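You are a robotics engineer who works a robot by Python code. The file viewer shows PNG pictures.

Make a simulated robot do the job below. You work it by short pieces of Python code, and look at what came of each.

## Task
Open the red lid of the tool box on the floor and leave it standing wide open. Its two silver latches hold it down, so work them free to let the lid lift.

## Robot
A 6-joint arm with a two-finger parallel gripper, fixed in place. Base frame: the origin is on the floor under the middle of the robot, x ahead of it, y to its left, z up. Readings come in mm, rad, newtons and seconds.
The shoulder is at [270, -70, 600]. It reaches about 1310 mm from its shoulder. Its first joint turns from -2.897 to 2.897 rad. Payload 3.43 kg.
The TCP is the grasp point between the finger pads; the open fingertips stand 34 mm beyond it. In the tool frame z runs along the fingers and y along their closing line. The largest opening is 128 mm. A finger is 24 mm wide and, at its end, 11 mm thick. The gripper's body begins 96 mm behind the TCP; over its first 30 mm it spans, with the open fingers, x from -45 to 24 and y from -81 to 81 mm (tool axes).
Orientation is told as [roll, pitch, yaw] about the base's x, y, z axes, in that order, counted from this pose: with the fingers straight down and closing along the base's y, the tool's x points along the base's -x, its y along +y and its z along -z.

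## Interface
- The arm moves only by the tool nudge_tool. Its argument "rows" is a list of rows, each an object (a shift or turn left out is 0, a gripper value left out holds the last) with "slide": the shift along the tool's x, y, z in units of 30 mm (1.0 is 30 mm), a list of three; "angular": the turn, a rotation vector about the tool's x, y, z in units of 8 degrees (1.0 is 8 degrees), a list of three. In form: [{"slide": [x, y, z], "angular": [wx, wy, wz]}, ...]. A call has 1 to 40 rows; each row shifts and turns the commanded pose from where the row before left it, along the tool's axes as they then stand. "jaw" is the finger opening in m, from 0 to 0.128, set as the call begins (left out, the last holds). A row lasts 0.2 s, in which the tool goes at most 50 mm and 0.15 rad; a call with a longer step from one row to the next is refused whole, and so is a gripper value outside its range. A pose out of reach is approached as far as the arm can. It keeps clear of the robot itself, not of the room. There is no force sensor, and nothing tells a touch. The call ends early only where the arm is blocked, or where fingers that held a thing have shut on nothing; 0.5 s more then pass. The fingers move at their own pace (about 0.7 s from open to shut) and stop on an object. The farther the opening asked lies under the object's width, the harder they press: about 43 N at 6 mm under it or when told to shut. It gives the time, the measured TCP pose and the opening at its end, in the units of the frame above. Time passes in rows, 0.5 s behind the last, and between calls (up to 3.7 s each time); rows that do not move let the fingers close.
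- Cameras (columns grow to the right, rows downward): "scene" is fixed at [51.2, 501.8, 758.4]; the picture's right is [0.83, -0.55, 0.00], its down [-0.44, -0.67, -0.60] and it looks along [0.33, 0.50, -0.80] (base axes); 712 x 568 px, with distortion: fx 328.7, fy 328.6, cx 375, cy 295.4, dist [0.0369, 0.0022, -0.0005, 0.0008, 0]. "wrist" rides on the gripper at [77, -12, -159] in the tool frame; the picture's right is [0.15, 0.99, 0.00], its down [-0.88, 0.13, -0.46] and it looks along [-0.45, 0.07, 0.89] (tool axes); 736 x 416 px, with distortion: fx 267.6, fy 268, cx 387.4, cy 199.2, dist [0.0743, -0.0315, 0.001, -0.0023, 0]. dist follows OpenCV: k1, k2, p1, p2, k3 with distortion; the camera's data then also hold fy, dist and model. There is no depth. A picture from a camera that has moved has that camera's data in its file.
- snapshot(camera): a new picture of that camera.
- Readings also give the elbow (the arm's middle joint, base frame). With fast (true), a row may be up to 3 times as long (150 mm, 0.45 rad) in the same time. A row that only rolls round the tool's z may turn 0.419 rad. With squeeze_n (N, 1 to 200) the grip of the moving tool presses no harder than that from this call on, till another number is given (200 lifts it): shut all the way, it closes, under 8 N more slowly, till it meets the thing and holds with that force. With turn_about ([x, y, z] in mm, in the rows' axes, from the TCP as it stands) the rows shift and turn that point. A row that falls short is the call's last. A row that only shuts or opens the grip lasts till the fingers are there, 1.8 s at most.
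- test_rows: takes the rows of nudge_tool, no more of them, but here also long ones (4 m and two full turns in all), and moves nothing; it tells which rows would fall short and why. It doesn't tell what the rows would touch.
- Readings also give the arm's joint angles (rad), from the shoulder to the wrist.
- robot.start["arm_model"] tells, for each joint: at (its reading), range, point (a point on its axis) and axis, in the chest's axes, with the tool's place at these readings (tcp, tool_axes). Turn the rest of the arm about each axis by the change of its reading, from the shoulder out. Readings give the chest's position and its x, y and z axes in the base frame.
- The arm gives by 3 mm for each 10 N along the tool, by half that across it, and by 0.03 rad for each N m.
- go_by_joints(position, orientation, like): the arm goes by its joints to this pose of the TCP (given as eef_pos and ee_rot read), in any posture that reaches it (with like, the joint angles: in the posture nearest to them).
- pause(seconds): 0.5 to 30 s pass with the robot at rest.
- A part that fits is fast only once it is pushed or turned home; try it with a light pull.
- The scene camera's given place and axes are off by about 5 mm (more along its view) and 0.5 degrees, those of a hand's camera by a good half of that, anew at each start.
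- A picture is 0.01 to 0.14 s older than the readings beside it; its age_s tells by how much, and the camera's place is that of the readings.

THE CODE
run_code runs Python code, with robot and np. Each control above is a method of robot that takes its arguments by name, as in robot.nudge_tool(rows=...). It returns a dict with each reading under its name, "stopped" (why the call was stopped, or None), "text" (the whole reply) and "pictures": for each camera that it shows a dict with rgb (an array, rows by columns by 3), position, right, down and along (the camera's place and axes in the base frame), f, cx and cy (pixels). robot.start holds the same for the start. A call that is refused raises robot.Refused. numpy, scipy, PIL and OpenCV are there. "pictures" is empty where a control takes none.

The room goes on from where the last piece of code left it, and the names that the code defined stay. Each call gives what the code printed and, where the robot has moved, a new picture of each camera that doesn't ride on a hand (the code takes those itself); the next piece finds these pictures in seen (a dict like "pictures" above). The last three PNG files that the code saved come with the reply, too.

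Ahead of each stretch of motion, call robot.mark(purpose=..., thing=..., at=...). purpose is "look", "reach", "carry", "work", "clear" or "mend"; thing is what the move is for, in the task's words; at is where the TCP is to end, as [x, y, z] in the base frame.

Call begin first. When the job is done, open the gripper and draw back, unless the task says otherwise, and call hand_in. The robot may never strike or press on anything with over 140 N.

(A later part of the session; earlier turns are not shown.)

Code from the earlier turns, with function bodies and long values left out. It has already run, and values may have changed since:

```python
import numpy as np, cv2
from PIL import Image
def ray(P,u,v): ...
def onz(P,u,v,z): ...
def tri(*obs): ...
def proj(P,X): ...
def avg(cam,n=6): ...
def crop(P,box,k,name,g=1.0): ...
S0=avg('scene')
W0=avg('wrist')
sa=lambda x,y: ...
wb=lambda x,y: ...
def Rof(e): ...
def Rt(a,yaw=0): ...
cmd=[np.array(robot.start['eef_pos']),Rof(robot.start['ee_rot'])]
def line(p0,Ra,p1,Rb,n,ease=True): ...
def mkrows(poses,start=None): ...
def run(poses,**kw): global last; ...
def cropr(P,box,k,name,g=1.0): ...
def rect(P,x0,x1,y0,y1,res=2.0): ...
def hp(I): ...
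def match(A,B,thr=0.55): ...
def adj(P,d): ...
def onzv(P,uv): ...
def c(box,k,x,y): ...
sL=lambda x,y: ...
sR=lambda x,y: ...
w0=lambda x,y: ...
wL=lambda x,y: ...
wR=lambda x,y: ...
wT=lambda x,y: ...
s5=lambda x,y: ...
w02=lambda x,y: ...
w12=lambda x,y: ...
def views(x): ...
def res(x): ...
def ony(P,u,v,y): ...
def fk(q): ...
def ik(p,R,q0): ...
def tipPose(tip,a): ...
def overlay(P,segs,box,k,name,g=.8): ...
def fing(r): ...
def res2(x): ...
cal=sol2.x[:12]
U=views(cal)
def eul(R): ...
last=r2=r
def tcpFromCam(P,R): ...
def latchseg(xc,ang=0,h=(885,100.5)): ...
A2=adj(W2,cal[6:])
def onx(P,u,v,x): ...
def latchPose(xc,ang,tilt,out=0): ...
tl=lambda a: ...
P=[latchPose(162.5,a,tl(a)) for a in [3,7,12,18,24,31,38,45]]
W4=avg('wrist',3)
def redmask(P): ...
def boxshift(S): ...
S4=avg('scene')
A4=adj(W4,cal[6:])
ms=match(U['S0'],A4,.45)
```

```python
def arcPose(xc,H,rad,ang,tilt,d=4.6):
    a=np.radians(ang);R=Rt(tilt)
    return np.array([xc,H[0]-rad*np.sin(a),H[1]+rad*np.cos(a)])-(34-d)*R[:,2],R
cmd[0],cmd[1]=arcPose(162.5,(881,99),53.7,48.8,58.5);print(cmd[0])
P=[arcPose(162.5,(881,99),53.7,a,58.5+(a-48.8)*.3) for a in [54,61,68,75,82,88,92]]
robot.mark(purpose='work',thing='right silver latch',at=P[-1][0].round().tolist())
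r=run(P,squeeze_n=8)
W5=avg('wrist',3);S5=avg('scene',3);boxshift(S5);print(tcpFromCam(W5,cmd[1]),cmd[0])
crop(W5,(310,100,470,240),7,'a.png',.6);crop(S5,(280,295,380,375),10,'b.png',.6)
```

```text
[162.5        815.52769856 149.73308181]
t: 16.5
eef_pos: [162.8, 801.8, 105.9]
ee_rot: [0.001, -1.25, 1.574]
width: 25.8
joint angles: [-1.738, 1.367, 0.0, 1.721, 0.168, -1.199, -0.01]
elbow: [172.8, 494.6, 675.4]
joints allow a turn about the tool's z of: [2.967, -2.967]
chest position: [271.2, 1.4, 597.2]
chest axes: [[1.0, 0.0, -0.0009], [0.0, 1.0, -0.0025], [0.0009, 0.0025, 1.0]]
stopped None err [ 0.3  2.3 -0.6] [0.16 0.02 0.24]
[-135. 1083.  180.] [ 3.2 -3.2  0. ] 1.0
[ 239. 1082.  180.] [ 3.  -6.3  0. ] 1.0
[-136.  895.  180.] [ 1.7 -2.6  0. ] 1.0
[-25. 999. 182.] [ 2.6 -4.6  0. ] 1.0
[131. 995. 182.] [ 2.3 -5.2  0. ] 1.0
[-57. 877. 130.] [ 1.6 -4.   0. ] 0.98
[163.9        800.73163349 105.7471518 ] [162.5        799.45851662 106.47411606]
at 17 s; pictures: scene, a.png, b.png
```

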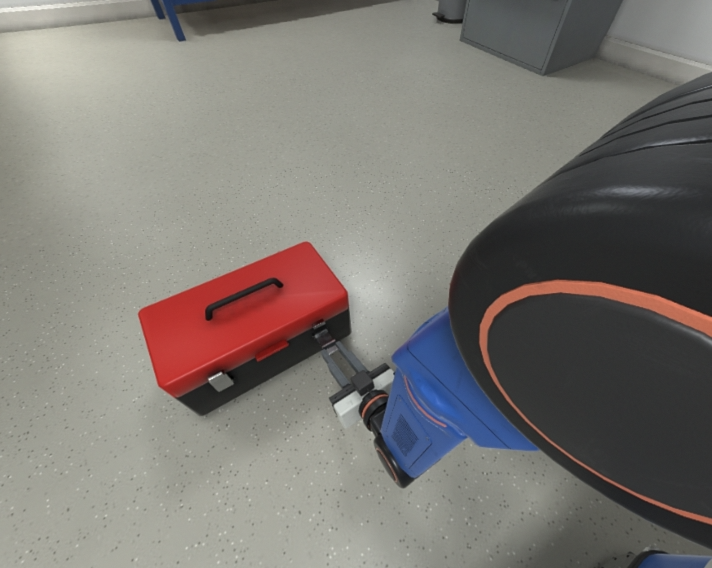

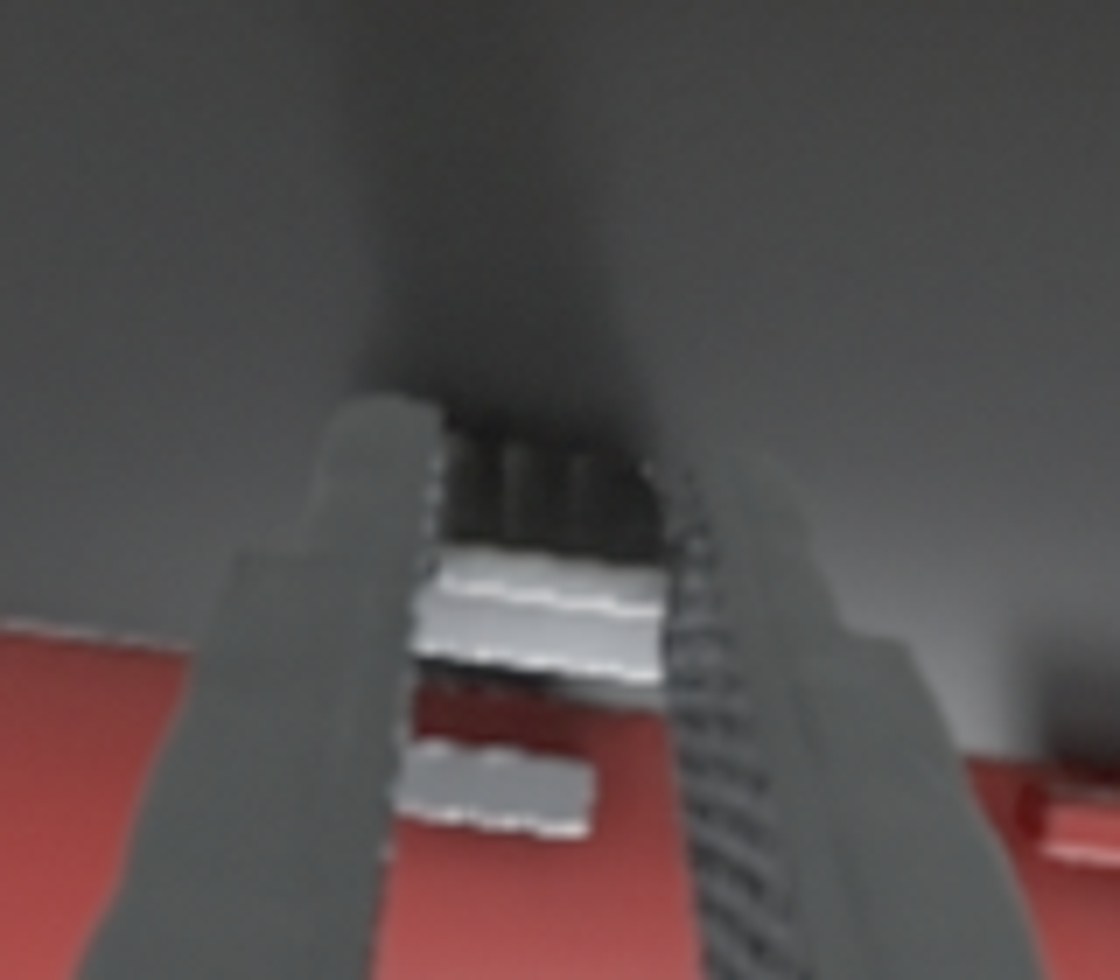

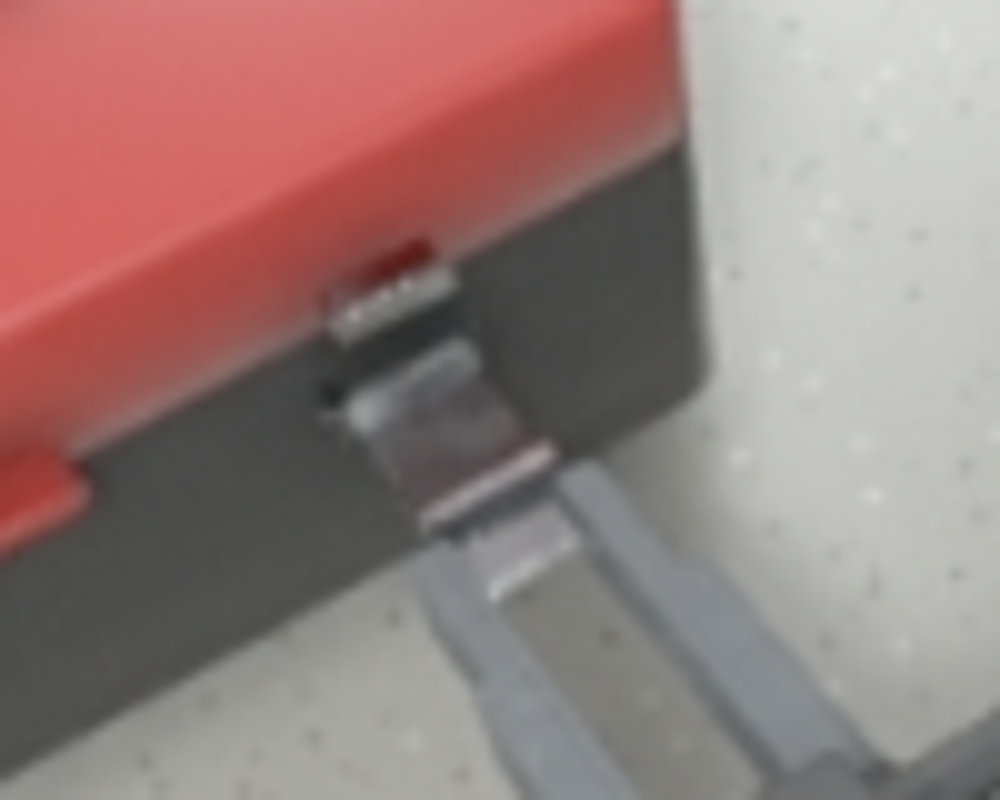

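```python
cmd[0]=cmd[0]+[0.3,1.7,-0.3]
def bez(cps,t):
    c_=[np.array(x,float) for x in cps]
    while len(c_)>1:c_=[a+(b-a)*t for a,b in zip(c_,c_[1:])]
    return c_[0]
def tipPath(cps,a0,a1,n):
    o=[]
    for i in range(1,n+1):
        t=i/n;t=0.4*t+0.6*(3*t*t-2*t**3);o.append(tipPose(bez(cps,t),a0+(a1-a0)*t))
    return o
tip=lambda:cmd[0]+34*cmd[1][:,2]
robot.mark(purpose='clear',thing='right silver latch',at=cmd[0].round().tolist())
run([tuple(cmd)],jaw=0.046)
t0=tip();P=tipPath([t0,t0+[0,-25,55],[110,815,170],[-58,825,205],[-58,860,170]],71.5,45,13)
print([ (p+34*R[:,2]).round().tolist() for p,R in P])
robot.mark(purpose='reach',thing='left silver latch',at=tipPose([-58,878.5,151.5],45)[0].round().tolist())
r=run(P)
W6=avg('wrist',4);S6=avg('scene',3);A6=adj(W6,cal[6:]);print(tcpFromCam(W6,cmd[1]),cmd[0])
overlay(A6,latchseg(-58,0,(881,100.5)),(300,90,500,250),6,'a.png');crop(W6,(0,0,736,416),2,'b.png',.7)
```

```text
t: 17.3
eef_pos: [162.9, 802.0, 106.3]
ee_rot: [0.002, -1.246, 1.569]
width: 45.7
joint angles: [-1.738, 1.365, 0.0, 1.721, 0.169, -1.196, -0.01]
elbow: [172.8, 494.6, 675.4]
joints allow a turn about the tool's z of: [2.967, -2.967]
chest position: [271.1, 1.4, 597.2]
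chest axes: [[1.0, 0.0, -0.0009], [0.0, 1.0, -0.0024], [0.0009, 0.0024, 1.0]]
stopped None err [0.1 0.8 0.1] [-0.07  0.04  0.01]
[[162.0, 830.0, 104.0], [159.0, 825.0, 115.0], [152.0, 821.0, 128.0], [139.0, 818.0, 141.0], [118.0, 818.0, 153.0], [90.0, 819.0, 164.0], [57.0, 822.0, 173.0], [23.0, 826.0, 180.0], [-9.0, 833.0, 183.0], [-33.0, 840.0, 183.0], [-49.0, 847.0, 180.0], [-56.0, 855.0, 175.0], [-58.0, 860.0, 170.0]]
t: 20.5
eef_pos: [-58.7, 835.5, 193.2]
ee_rot: [0.003, -0.786, 1.57]
width: 45.7
joint angles: [-1.993, 1.152, 0.0, 1.532, 0.815, -0.408, -0.466]
elbow: [47.6, 421.4, 791.6]
joints allow a turn about the tool's z of: [3.491, -2.443]
chest position: [270.9, 1.3, 597.3]
chest axes: [[1.0, 0.0001, -0.0006], [-0.0001, 1.0, -0.0023], [0.0006, 0.0023, 1.0]]
stopped None err [-0.7 -0.5 -0.8] [0.03 0.12 0.08]
[-57.5        836.27720036 192.41724394] [-58.         835.95836944 194.04163056]
at 20 s; pictures: scene, a.png, b.png
```

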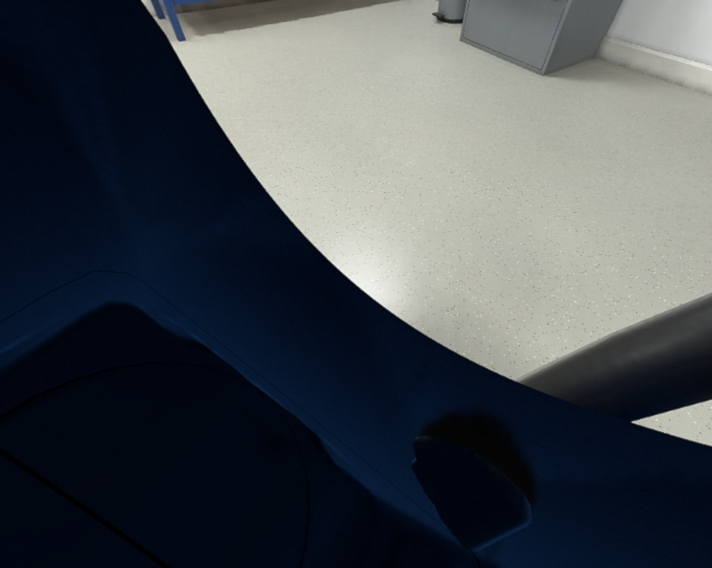

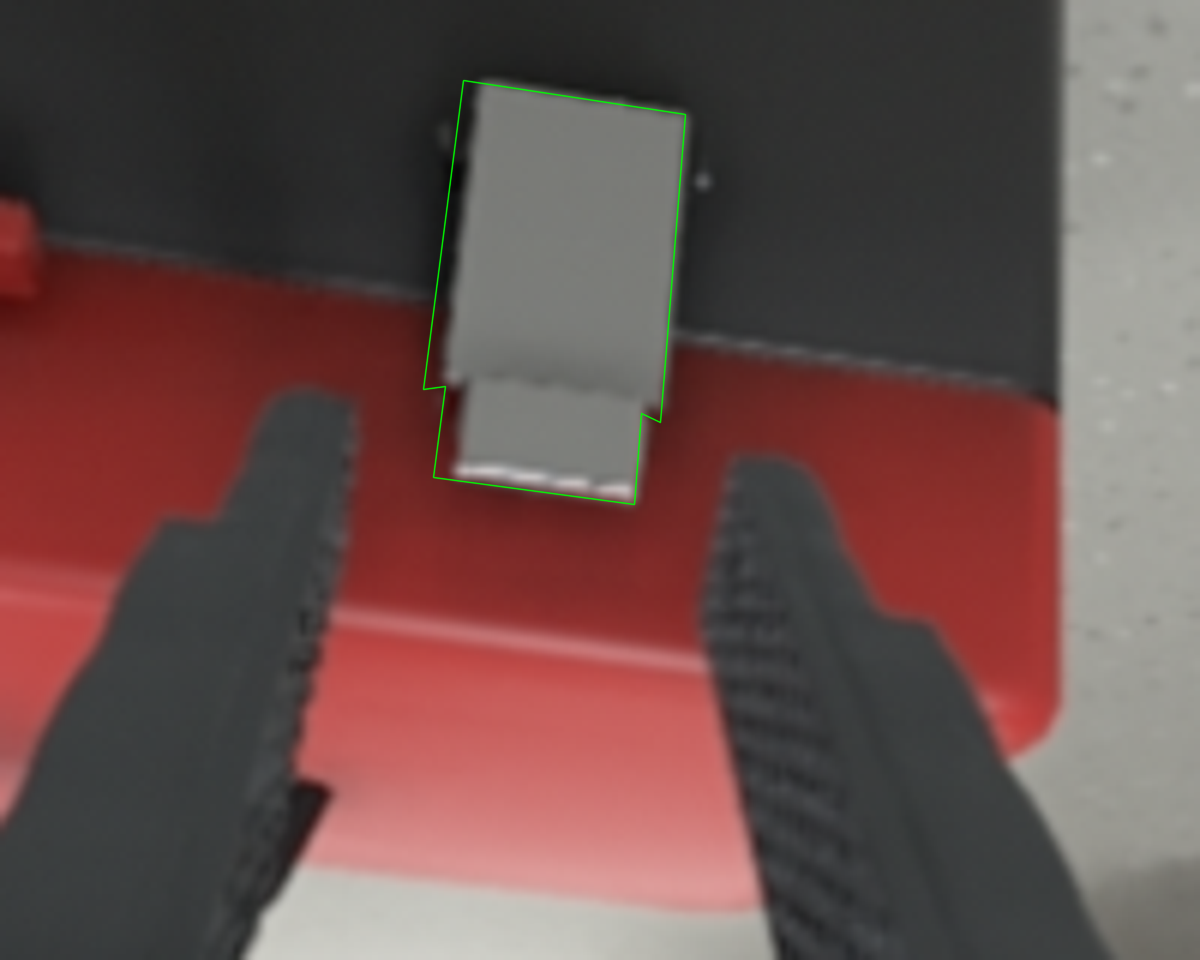

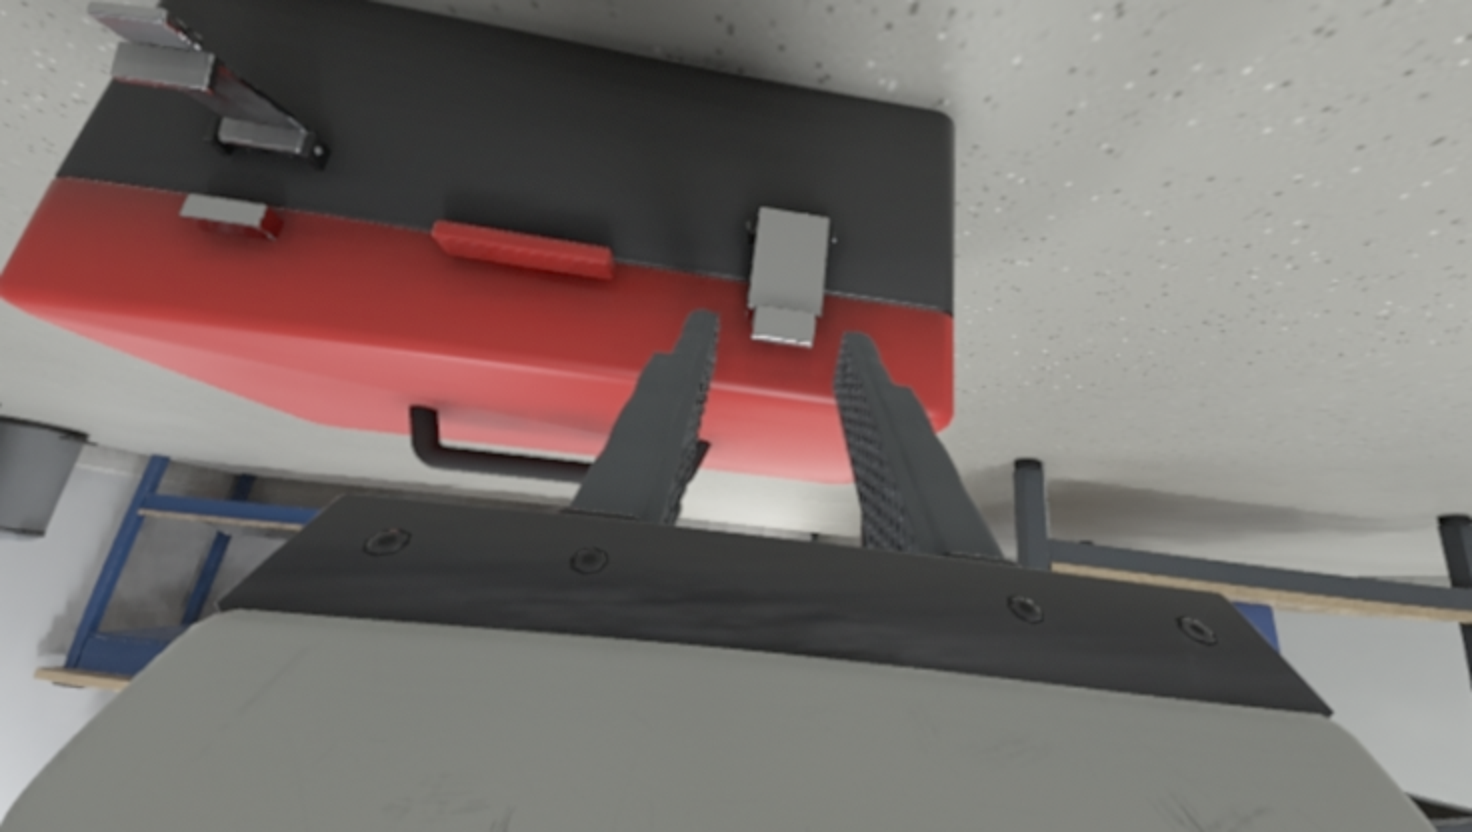

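```python
HL=(884.5,99.5)
g=arcPose(-59.5,HL,56.6,8.6,45)
run(line(*cmd,*g,4))
r=run([g],jaw=0.0,squeeze_n=15)
if 23<r['width']<29:
    angs=[11,14,18,23,29,36,43,50]
    P=[arcPose(-59.5,HL,56.6-min(2,(a-8.6)*.5),a,45+(a-8.6)*.33) for a in angs]
    robot.mark(purpose='work',thing='left silver latch',at=P[-1][0].round().tolist())
    r=run(P)
W7=avg('wrist',3);A7=adj(W7,cal[6:]);print(tcpFromCam(W7,cmd[1]),cmd[0])
crop(W7,(0,0,736,416),2,'b.png',.7)
def frontEdge(A,xs):
    g=np.asarray(A['rgb'],np.float32).mean(2);out=[]
    for x in xs:
        ys=np.arange(840,940,.5);uv=proj(A,np.stack([0*ys+x,ys,0*ys],1)).astype(np.float32)
        v=cv2.remap(g,uv[None,:,0],uv[None,:,1],cv2.INTER_CUBIC)[0];out.append(ys[np.argmin(np.convolve(np.gradient(v),np.ones(7),'same'))])
    return out
for A in(A2,A4,A6,A7):print(frontEdge(A,[-110,-60,0,50,100]))
```

```text
t: 21.7
eef_pos: [-60.5, 854.8, 176.8]
ee_rot: [0.003, -0.786, 1.57]
width: 45.7
joint angles: [-1.986, 1.196, 0.0, 1.463, 0.848, -0.387, -0.508]
elbow: [49.2, 433.1, 771.1]
joints allow a turn about the tool's z of: [3.491, -2.443]
chest position: [270.9, 1.3, 597.3]
chest axes: [[1.0, 0.0, -0.0006], [0.0, 1.0, -0.0024], [0.0006, 0.0024, 1.0]]
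stopped None err [-1.  -0.4  0.5] [0.03 0.12 0.08]
t: 23.6
eef_pos: [-59.9, 855.9, 176.2]
ee_rot: [0.003, -0.786, 1.571]
width: 25.4
joint angles: [-1.986, 1.197, 0.0, 1.459, 0.859, -0.384, -0.518]
elbow: [50.3, 434.0, 766.7]
joints allow a turn about the tool's z of: [3.491, -2.443]
chest position: [270.9, 1.4, 597.3]
chest axes: [[1.0, 0.0, -0.0006], [0.0, 1.0, -0.0024], [0.0006, 0.0024, 1.0]]
stopped None err [-0.4  0.7 -0.1] [0.03 0.12 0.13]
t: 25.7
eef_pos: [-60.0, 815.4, 151.1]
ee_rot: [0.0, -1.026, 1.577]
width: 25.8
joint angles: [-2.026, 1.253, 0.0, 1.581, 0.574, -0.759, -0.194]
elbow: [28.3, 432.6, 734.4]
joints allow a turn about the tool's z of: [3.142, -2.793]
chest position: [270.9, 1.1, 597.3]
chest axes: [[1.0, 0.0, -0.0005], [0.0, 1.0, -0.0021], [0.0005, 0.0021, 1.0]]
stopped None err [-0.5 -2.2  1.2] [0.12 0.   0.36]
[-58.4        816.95073798 149.87315879] [-59.5        817.56301933 149.88672296]
[np.float64(901.5), np.float64(901.0), np.float64(900.5), np.float64(900.0), np.float64(899.5)]
[np.float64(895.5), np.float64(894.5), np.float64(893.5), np.float64(892.5), np.float64(891.0)]
[np.float64(896.5), np.float64(896.0), np.float64(895.5), np.float64(894.5), np.float64(893.5)]
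[np.float64(891.5), np.float64(891.0), np.float64(890.5), np.float64(890.5), np.float64(890.5)]
at 26 s; pictures: scene, b.png
```

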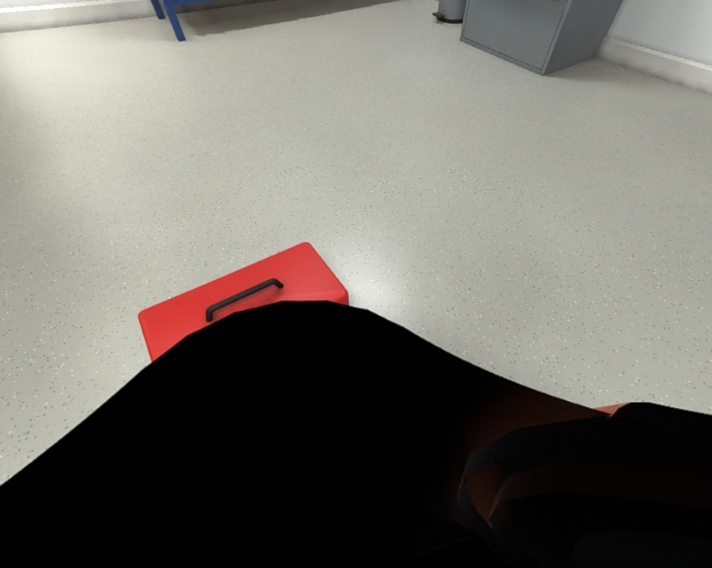

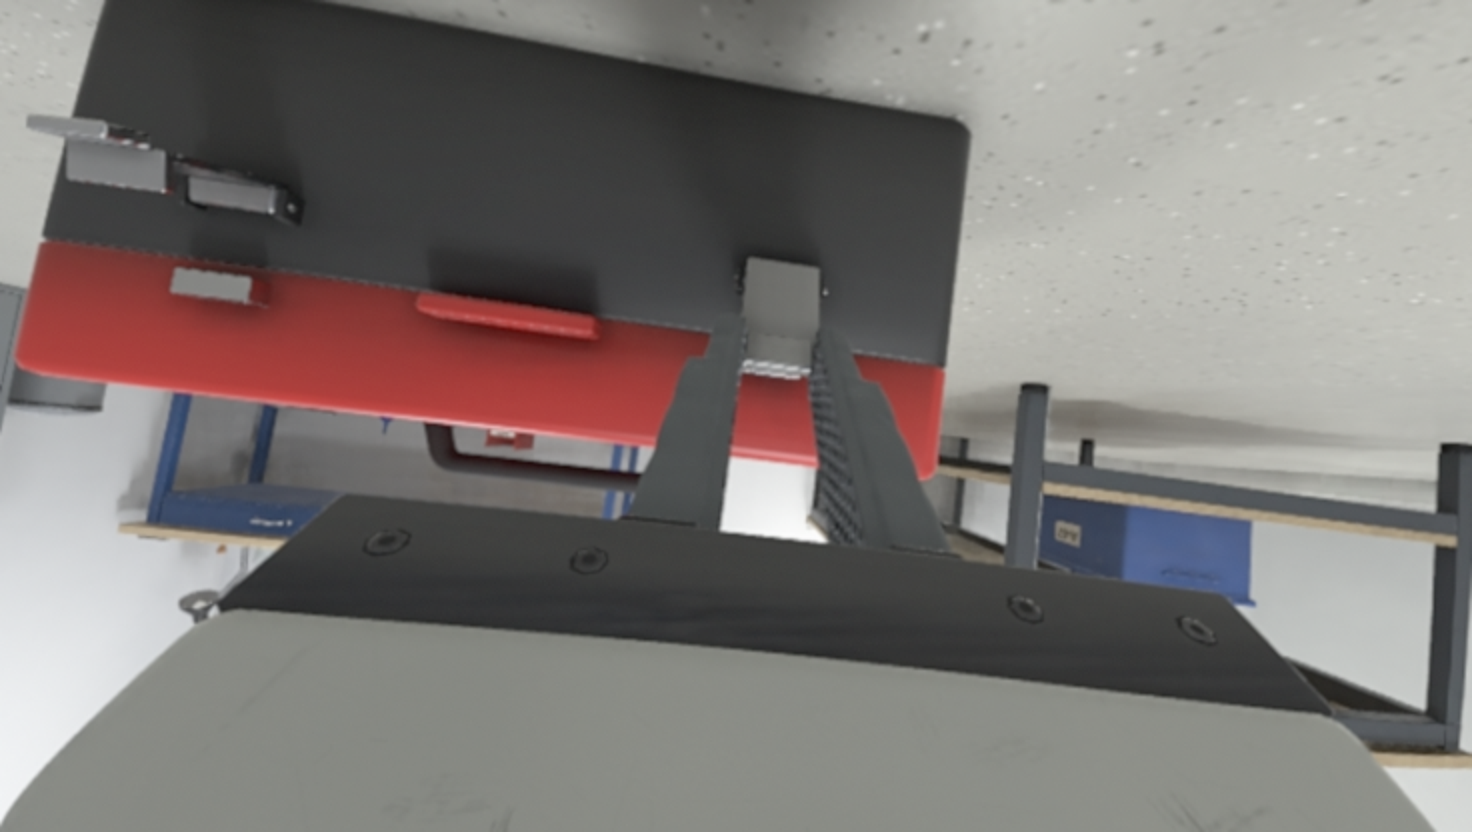

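```python
P=[arcPose(-59.5,(884.5-(a-50)/42*3,99.5),54.6,a,58.66+(a-50)*.3) for a in [55,62,69,76,83,89,93]]
robot.mark(purpose='work',thing='left silver latch',at=P[-1][0].round().tolist())
r=run(P,squeeze_n=8)
W8=avg('wrist',4);A8=adj(W8,cal[6:]);S8=avg('scene',4);boxshift(S8);print(tcpFromCam(W8,cmd[1]),cmd[0]);print(frontEdge(A8,[-110,-60,0,50,100]))
crop(W8,(0,0,736,416),2,'b.png',.7);crop(W8,(190,140,320,200),10,'a.png',.7)
```

```text
t: 27.4
eef_pos: [-59.5, 799.4, 107.1]
ee_rot: [-0.003, -1.254, 1.575]
width: 25.8
joint angles: [-2.051, 1.393, 0.0, 1.55, 0.518, -1.08, -0.103]
elbow: [6.3, 439.1, 656.1]
joints allow a turn about the tool's z of: [2.967, -2.793]
chest position: [270.9, 1.3, 597.3]
chest axes: [[1.0, 0.0, -0.0005], [0.0, 1.0, -0.0023], [0.0005, 0.0023, 1.0]]
stopped None err [0.  0.4 1.2] [ 0.29 -0.05  0.08]
[-135. 1083.  180.] [ 1.9 -7.7  0. ] 1.0
[ 239. 1082.  180.] [ 1.6 -6.9  0. ] 1.0
[-136.  895.  180.] [ 2.3 -7.2  0. ] 1.0
[-25. 999. 182.] [ 2.2 -8.4  0. ] 0.99
[131. 995. 182.] [ 2.5 -7.3  0. ] 0.99
[-58.7        799.49218895 105.35295436] [-59.5        799.01292961 105.94201196]
[np.float64(893.5), np.float64(893.0), np.float64(892.5), np.float64(891.5), np.float64(891.5)]
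at 27 s; pictures: scene, b.png, a.png
```

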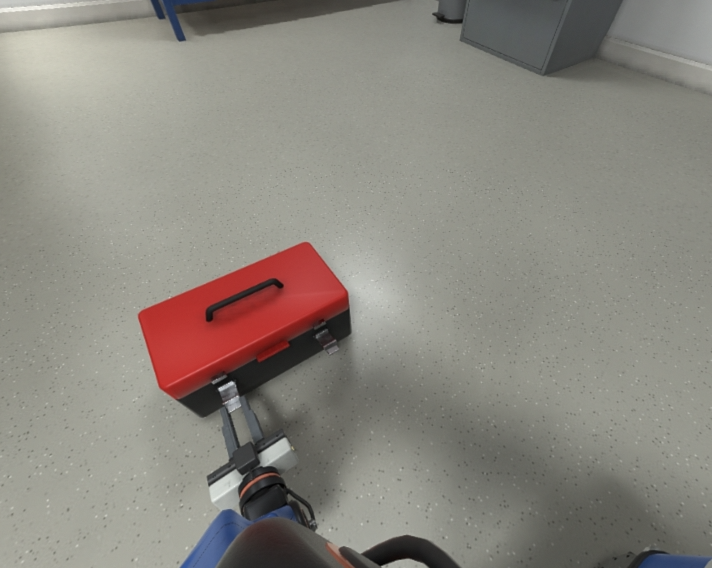

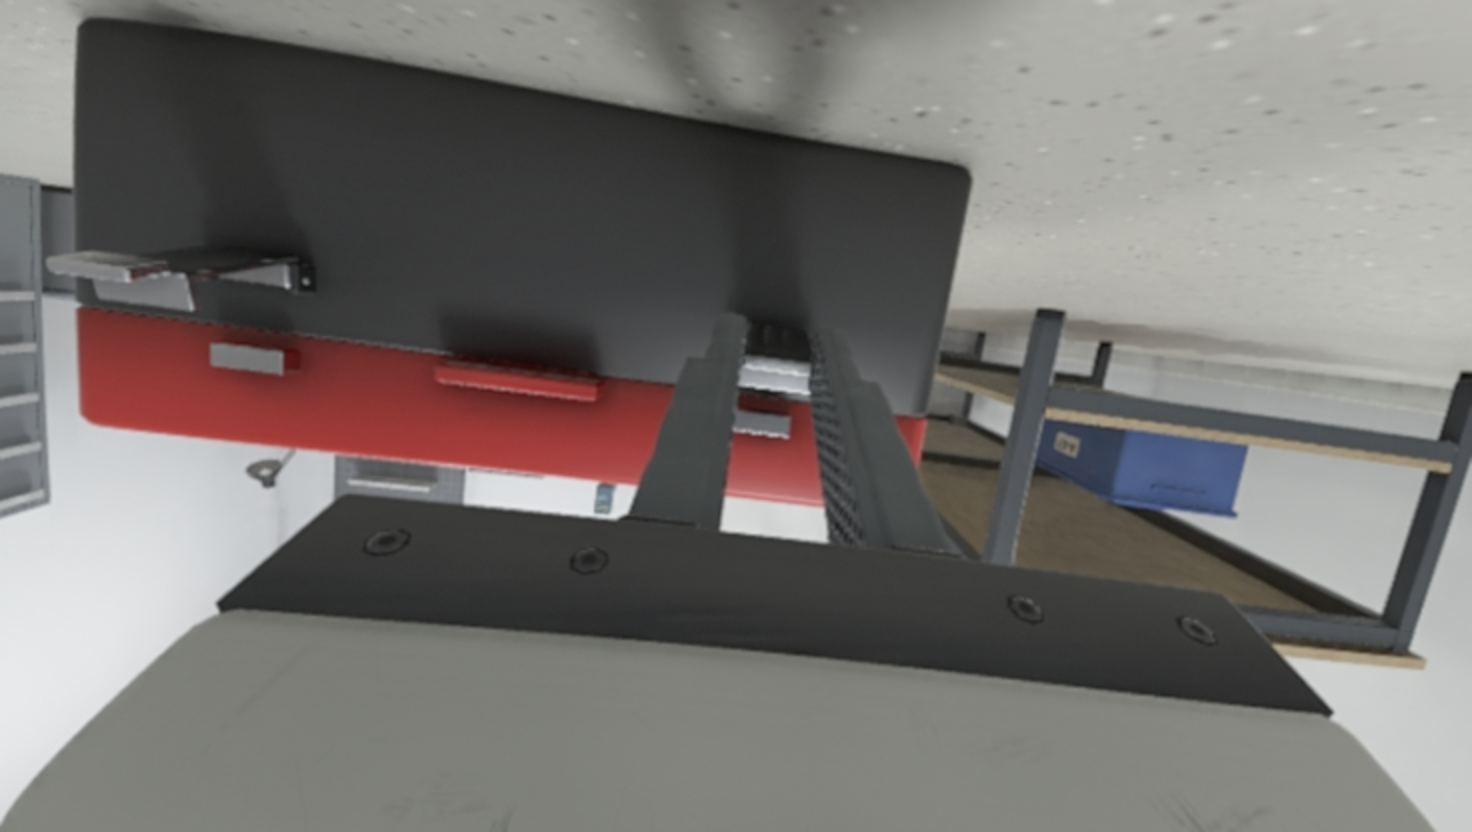

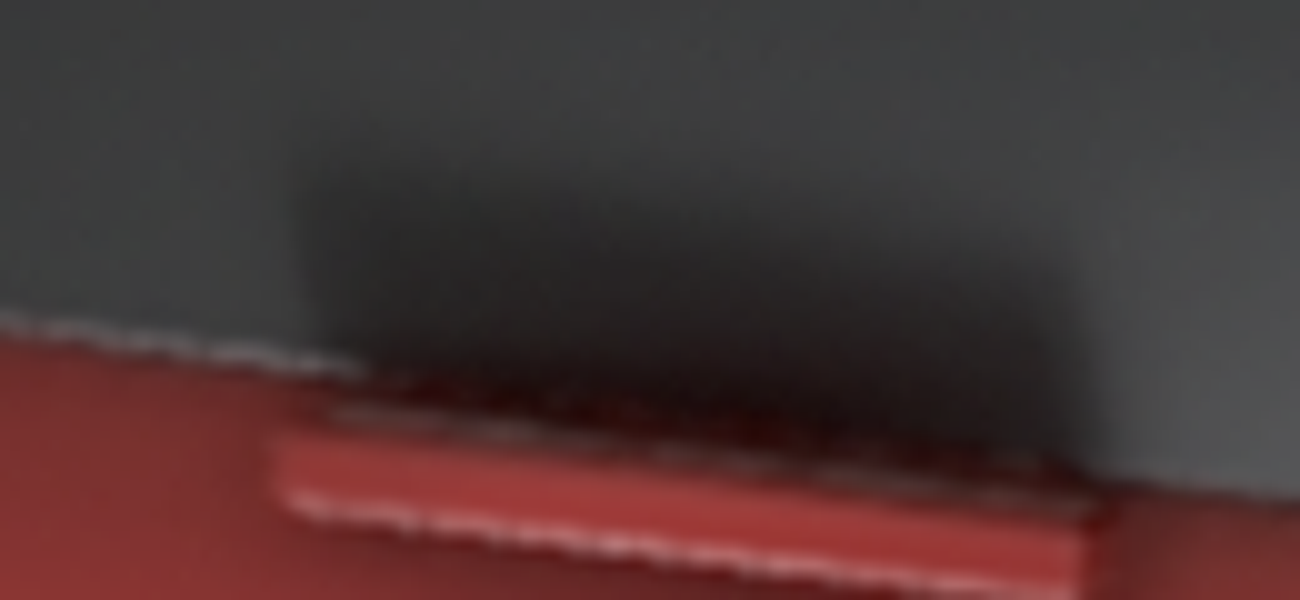

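```python
for n,(x,y),yy in [('seam',(100,335),889),('seam',(1200,490),889),('tab bot',(700,452),875),('tab top',(700,560),875),('tab +x',(272,465),875),('tab -x',(1088,560),875)]:print(n,ony(A8,*c((190,140),10,x,y),yy))
print('lid top',ony(A8,250,235.5,892))
for n,o,z in [('seam W1',wT(60,235),124),('seam W1',wT(1180,405),124),('tab top front W1',wT(630,305),132.5),('tab root W1',wT(560,418),133),('tab bot W1',wT(630,228),126),
 ('seam W0',w0(600,820),124),('seam S0',sL(800,225),124),('tab front S0',s5(760,655),128),('tab root S0',s5(745,625),133),
 ('back S0',s5(500,268),178),('back S0',s5(200,395),178),('back S0',s5(850,124),178),('back W0',w02(1370,143),178),('front hl S0',s5(600,630),178)]:
    print(n,onz(U[o[0]],*o[1:],z).round(1))
crop(W0,(525,0,595,45),16,'a.png',.7);crop(S8,(245,325,305,375),18,'b.png',.7);crop(W6,(205,100,315,150),12,'c.png',.7)
```

```text
seam [110.9 889.  121.8]
seam [ 11.7 889.  123.1]
tab bot [ 52.5 875.  123.3]
tab top [ 51.9 875.  133.2]
tab +x [ 88.2 875.  129.4]
tab -x [ 18.  875.  128.8]
lid top [ 64.6 892.  177.8]
seam W1 [ 92.9 892.6 124. ]
seam W1 [  0.9 894.8 124. ]
tab top front W1 [ 53.  881.5 132.5]
tab root W1 [ 52.1 895.4 133. ]
tab bot W1 [ 52.8 880.5 126. ]
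seam W0 [193.5 893.7 124. ]
seam S0 [-24.1 894.  124. ]
tab front S0 [ 52.5 881.8 128. ]
tab root S0 [ 52.9 895.5 133. ]
back S0 [  33.9 1101.3  178. ]
back S0 [ -94.7 1099.7  178. ]
back S0 [ 207.7 1099.7  178. ]
back W0 [ 123.6 1095.8  178. ]
front hl S0 [  4.6 896.3 178. ]
at 27 s; pictures: a.png, b.png, c.png
```

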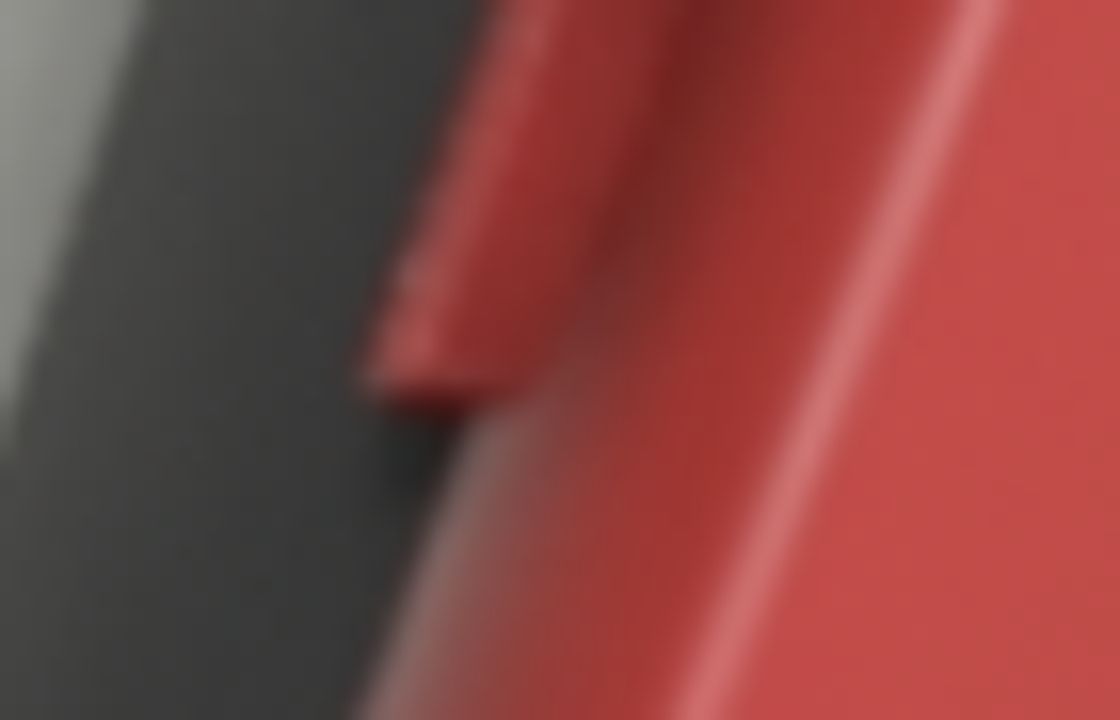

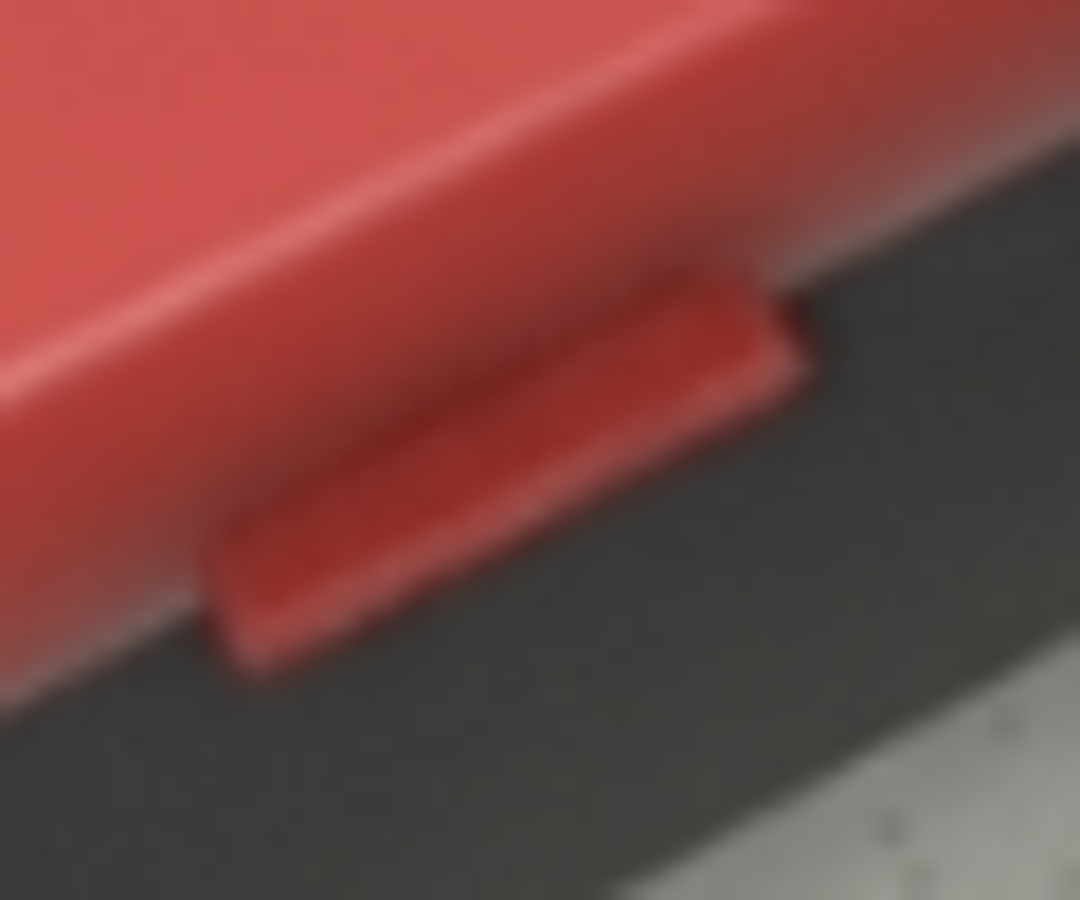

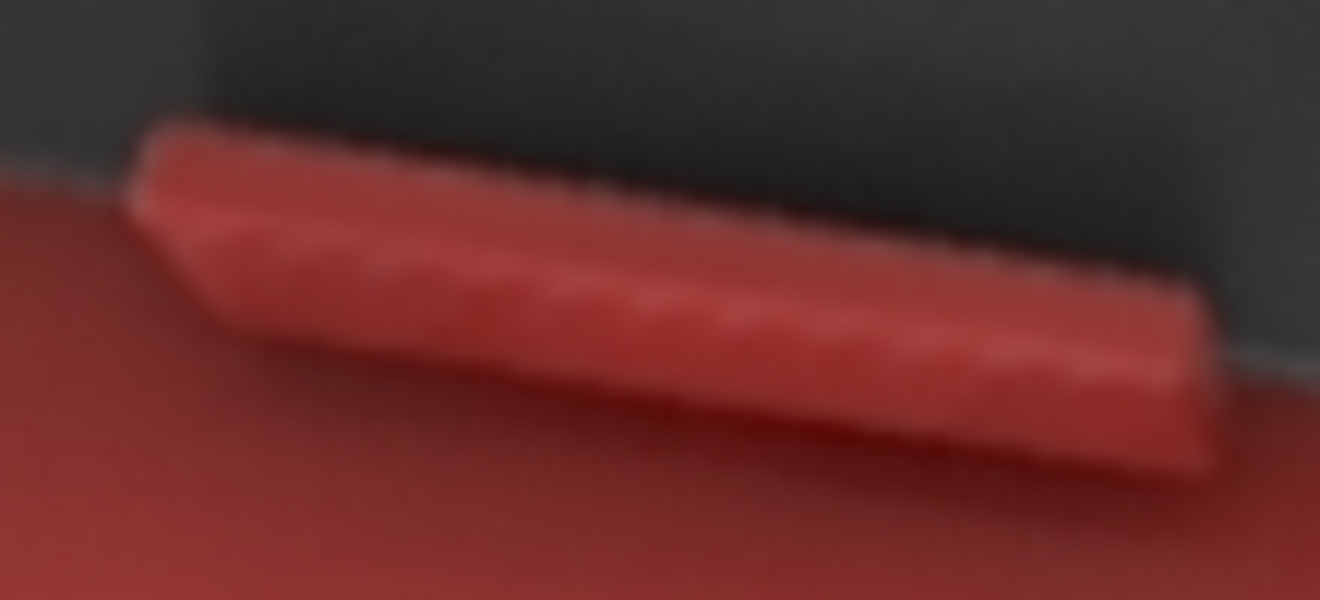

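```python
def lidPose(th,tilt,H=(1095,123),G=(878.5,129),xc=53,dr=0):
    t=np.radians(th);u=H[0]-G[0]+dr;w=G[1]-H[1]
    g=np.array([xc,H[0]-u*np.cos(t)+w*np.sin(t),H[1]+u*np.sin(t)+w*np.cos(t)]);R=Rt(tilt)
    return g-28*R[:,2]-6*R[:,0],R
q=np.array(last['joint angles'])
for th,t in [(0,85),(30,80),(60,74),(90,69),(105,69),(115,70),(125,72)]:
    q,e=ik(*lidPose(th,t),q);print(th,q.round(2),round(e,2))
robot.mark(purpose='clear',thing='left silver latch',at=cmd[0].round().tolist())
run([tuple(cmd)],jaw=0.046)
t0=tip();P=tipPath([t0,t0+[0,-40,35],[53,770,150],[53,820,141],[53,860,136.5]],71.56,85,11)
print([ (p+34*R[:,2]).round().tolist() for p,R in P]);tr=robot.test_rows(rows=mkrows(P))['text'];print(tr)
if 'every row' in tr:
    robot.mark(purpose='reach',thing='red lid',at=lidPose(0,85)[0].round().tolist())
    r=run(P,jaw=0.088)
    W9=avg('wrist',4);A9=adj(W9,cal[6:]);S9=avg('scene',4);boxshift(S9);print(tcpFromCam(W9,cmd[1]),cmd[0])
    tabseg=[[[18,872.5,124.5],[88,872.5,124.5],[88,872.5,133.5],[18,872.5,133.5],[18,872.5,124.5]],[[18,872.5,133.5],[18,888,133.5],[88,888,133.5],[88,872.5,133.5]]]
    overlay(A9,tabseg+fing(r),(290,110,500,250),6,'a.png');overlay(adj(S9,cal[:6]),tabseg+fing(r),(200,310,350,420),8,'b.png')
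```

```text
0 [-1.88  1.44  0.    1.52  0.32 -1.31 -0.06] 0.0
30 [-1.87  1.24  0.    1.61  0.33 -1.12 -0.09] 0.0
60 [-1.84  1.14  0.    1.47  0.37 -0.79 -0.19] 0.0
90 [-1.8   1.23  0.    1.1   0.53 -0.44 -0.41] 0.0
105 [-1.79  1.35  0.    0.84  0.72 -0.31 -0.62] 0.0
115 [-1.78  1.48  0.    0.59  0.99 -0.24 -0.9 ] 0.0
125 [-1.78  1.69  0.    0.17  1.71 -0.19 -1.65] 9.53
t: 28.2
eef_pos: [-59.5, 799.6, 107.5]
ee_rot: [-0.001, -1.252, 1.575]
width: 45.9
joint angles: [-2.051, 1.391, 0.0, 1.552, 0.518, -1.079, -0.105]
elbow: [6.9, 435.0, 658.6]
joints allow a turn about the tool's z of: [2.967, -2.793]
chest position: [270.9, 1.2, 597.3]
chest axes: [[1.0, 0.0, -0.0005], [0.0, 1.0, -0.0022], [0.0005, 0.0022, 1.0]]
stopped None err [0.  0.6 1.6] [ 0.17 -0.02  0.19]
[[-58.0, 824.0, 102.0], [-51.0, 813.0, 111.0], [-36.0, 804.0, 121.0], [-15.0, 797.0, 130.0], [7.0, 796.0, 136.0], [27.0, 801.0, 140.0], [41.0, 811.0, 141.0], [49.0, 825.0, 140.0], [52.0, 840.0, 139.0], [53.0, 852.0, 137.0], [53.0, 860.0, 136.0]]
every row is in reach
t: 30.9
eef_pos: [52.3, 826.1, 140.1]
ee_rot: [-0.023, -1.48, 1.595]
width: 88.0
joint angles: [-1.895, 1.419, 0.0, 1.59, 0.33, -1.36, -0.045]
elbow: [87.9, 472.2, 642.1]
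joints allow a turn about the tool's z of: [2.967, -2.967]
chest position: [271.0, 1.3, 597.3]
chest axes: [[1.0, -0.0001, -0.0007], [0.0001, 1.0, -0.0024], [0.0007, 0.0024, 1.0]]
stopped None err [-0.7 -0.   0.6] [-0.2  -0.12  0.07]
[-135. 1083.  180.] [ 1.9 -7.7  0. ] 1.0
[ 239. 1082.  180.] [ 1.6 -6.9  0. ] 1.0
[-136.  895.  180.] [ 2.4 -7.3  0. ] 1.0
[-25. 999. 182.] [ 2.2 -8.4  0. ] 0.99
[131. 995. 182.] [ 2.5 -7.3  0. ] 0.99
[-57. 877. 130.] [-22.9 -15.9   0. ] 0.89
[ 53.         826.80594919 138.64922866] [ 53.         826.12938026 139.46329525]
at 31 s; pictures: scene, a.png, b.png
```

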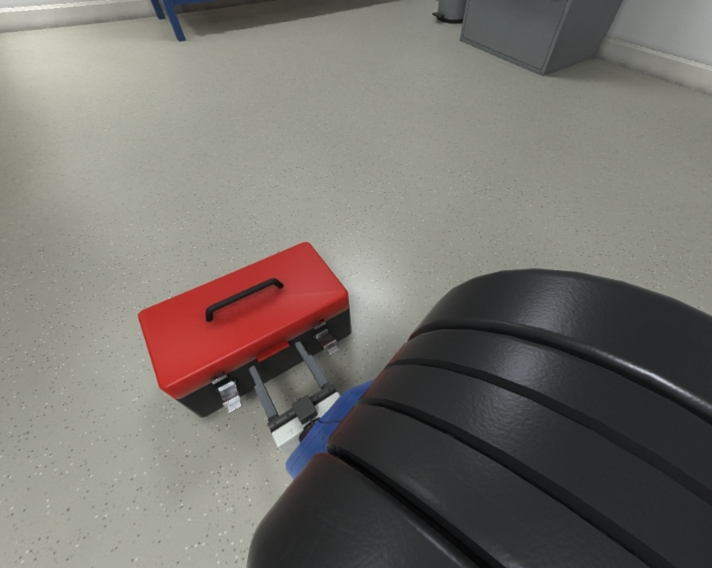

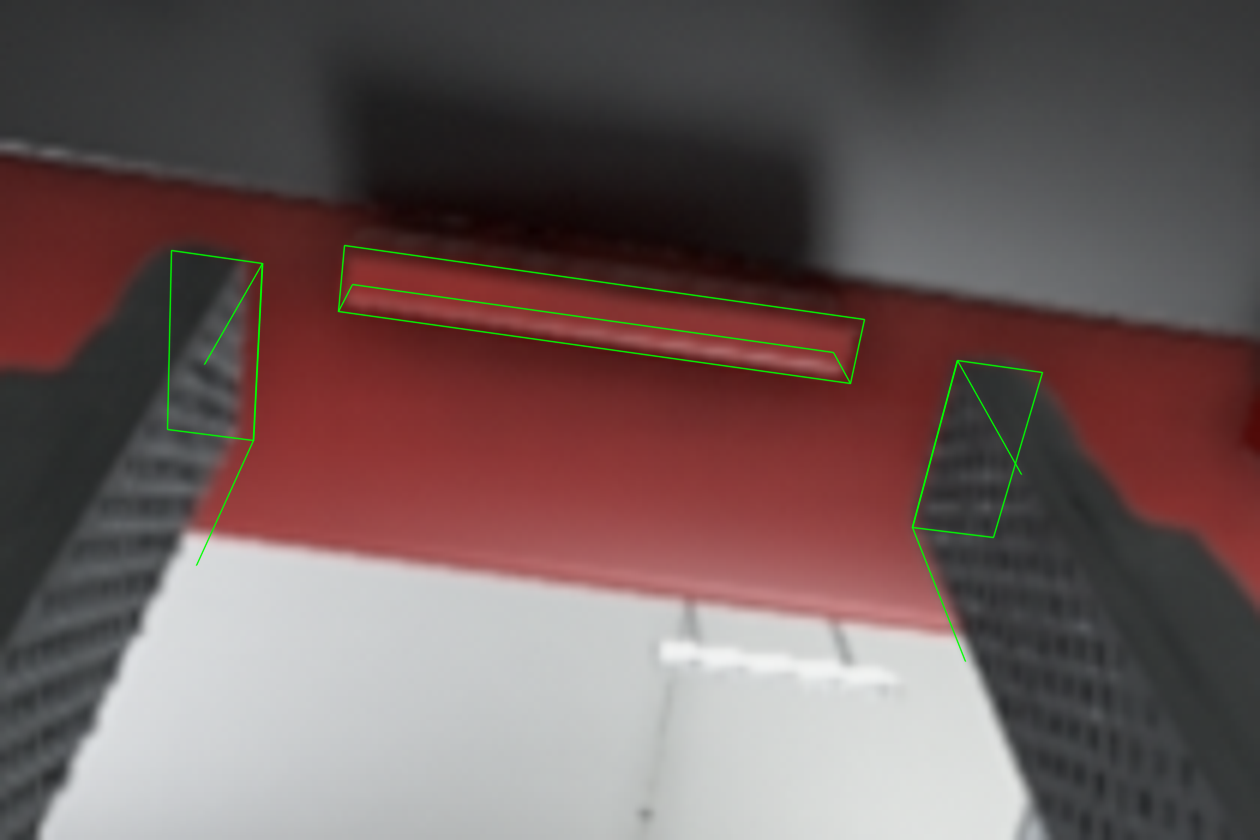

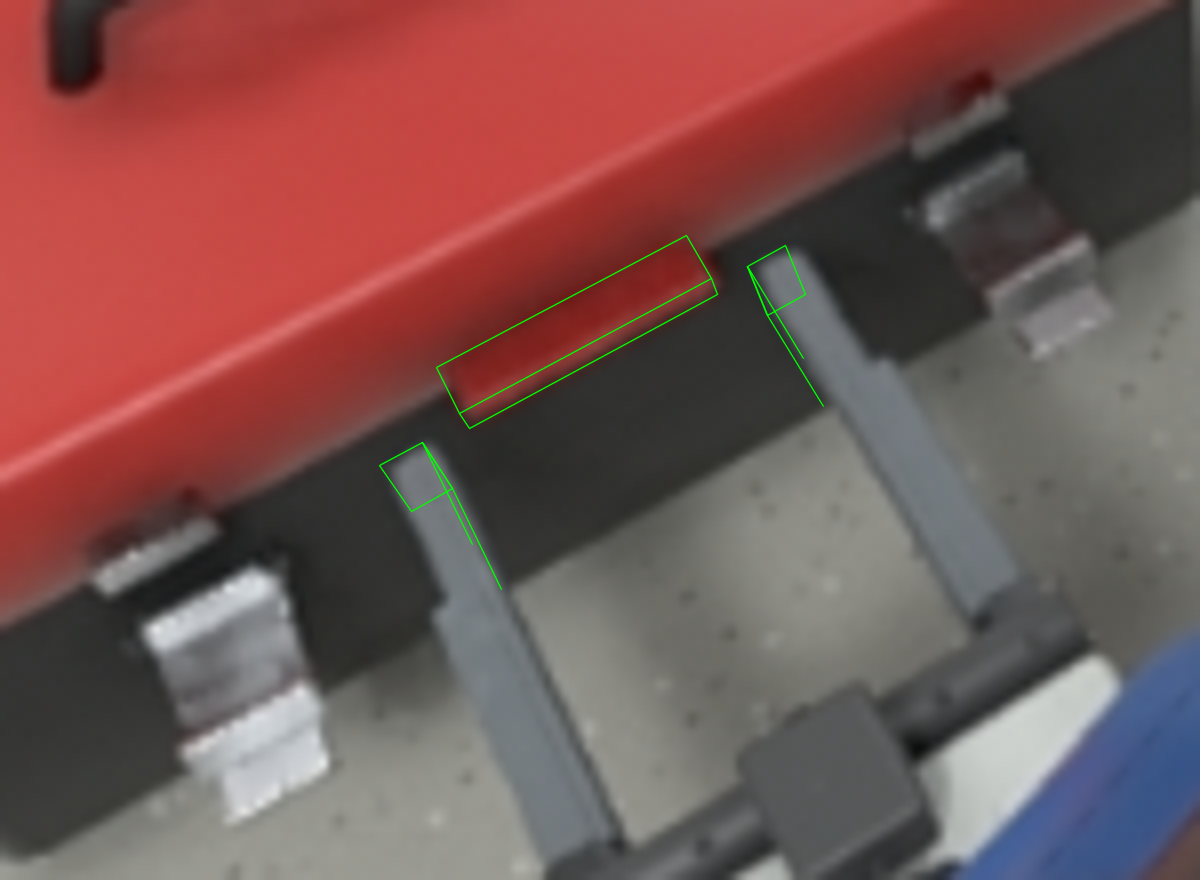

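```python
g=lidPose(0,85)
run(line(*cmd,*g,4))
r=run([g],jaw=0.0,squeeze_n=18)
W10=avg('wrist',3)
tlid=lambda th:float(np.interp(th,[0,90,105,120],[85,69,69,71]))
if 65<r['width']<72:
    P=[lidPose(t,tlid(t)) for t in [1,3,6,10,14,19,24,29,34,38,40]]
    robot.mark(purpose='work',thing='red lid',at=P[-1][0].round().tolist())
    r=run(P)
W11=avg('wrist',3);A11=adj(W11,cal[6:]);S11=avg('scene',3);print(tcpFromCam(W11,cmd[1]),cmd[0])
def lidseg(th,H=(1095,123),dy=0):
    t=np.radians(th);f=lambda x,y,z:[x,dy+H[0]-(H[0]-y)*np.cos(t)+(z-H[1])*np.sin(t),H[1]+(H[0]-y)*np.sin(t)+(z-H[1])*np.cos(t)]
    sub=lambda L:np.concatenate([np.linspace(a,b,8) for a,b in zip(L,L[1:])])
    rim=[[-146,888,123],[252,888,123],[252,1092,123],[-146,1092,123],[-146,888,123]]
    return [[f(*p) for p in tabseg[0]],sub([f(*p) for p in rim]),sub(rim)]
crop(W10,(290,110,500,250),5,'a.png',.7);crop(W11,(290,110,500,250),5,'t.png',.7)
Image.fromarray(np.vstack([np.array(Image.open('a.png')),np.array(Image.open('t.png'))])).save('a.png')
overlay(A11,lidseg(40),(0,0,736,416),2,'b.png');overlay(adj(S11,cal[:6]),lidseg(40),(80,180,400,440),4,'c.png')
```

```text
t: 32.2
eef_pos: [53.9, 851.8, 137.8]
ee_rot: [-0.018, -1.481, 1.592]
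width: 88.0
joint angles: [-1.881, 1.433, 0.0, 1.527, 0.319, -1.312, -0.059]
elbow: [91.5, 475.1, 635.7]
joints allow a turn about the tool's z of: [2.967, -2.793]
chest position: [271.0, 1.4, 597.3]
chest axes: [[1.0, 0.0, -0.0007], [0.0, 1.0, -0.0024], [0.0007, 0.0024, 1.0]]
stopped None err [0.9 0.7 0.4] [-0.14 -0.09  0.19]
t: 33.7
eef_pos: [53.4, 851.5, 138.1]
ee_rot: [-0.008, -1.482, 1.579]
width: 69.8
joint angles: [-1.883, 1.433, 0.0, 1.529, 0.319, -1.312, -0.058]
elbow: [92.2, 476.7, 634.0]
joints allow a turn about the tool's z of: [2.967, -2.793]
chest position: [271.0, 1.4, 597.3]
chest axes: [[1.0, 0.0, -0.0007], [0.0, 1.0, -0.0024], [0.0007, 0.0024, 1.0]]
stopped None err [0.4 0.4 0.7] [-0.09 -0.04  0.01]
t: 36.3
eef_pos: [53.7, 907.4, 279.1]
ee_rot: [0.0, -1.357, 1.574]
width: 69.9
joint angles: [-1.859, 1.183, 0.0, 1.595, 0.328, -1.012, -0.119]
elbow: [118.7, 454.5, 773.7]
joints allow a turn about the tool's z of: [3.142, -2.793]
chest position: [270.5, 2.3, 597.5]
chest axes: [[1.0, 0.0001, -0.0007], [-0.0001, 1.0, -0.0028], [0.0007, 0.0028, 1.0]]
stopped None err [0.7 0.5 0.6] [-0.14 -0.    0.18]
[ 52.4        908.21629787 278.22667775] [ 53.         906.89016088 278.50086849]
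at 36 s; pictures: scene, a.png, b.png, c.png
```

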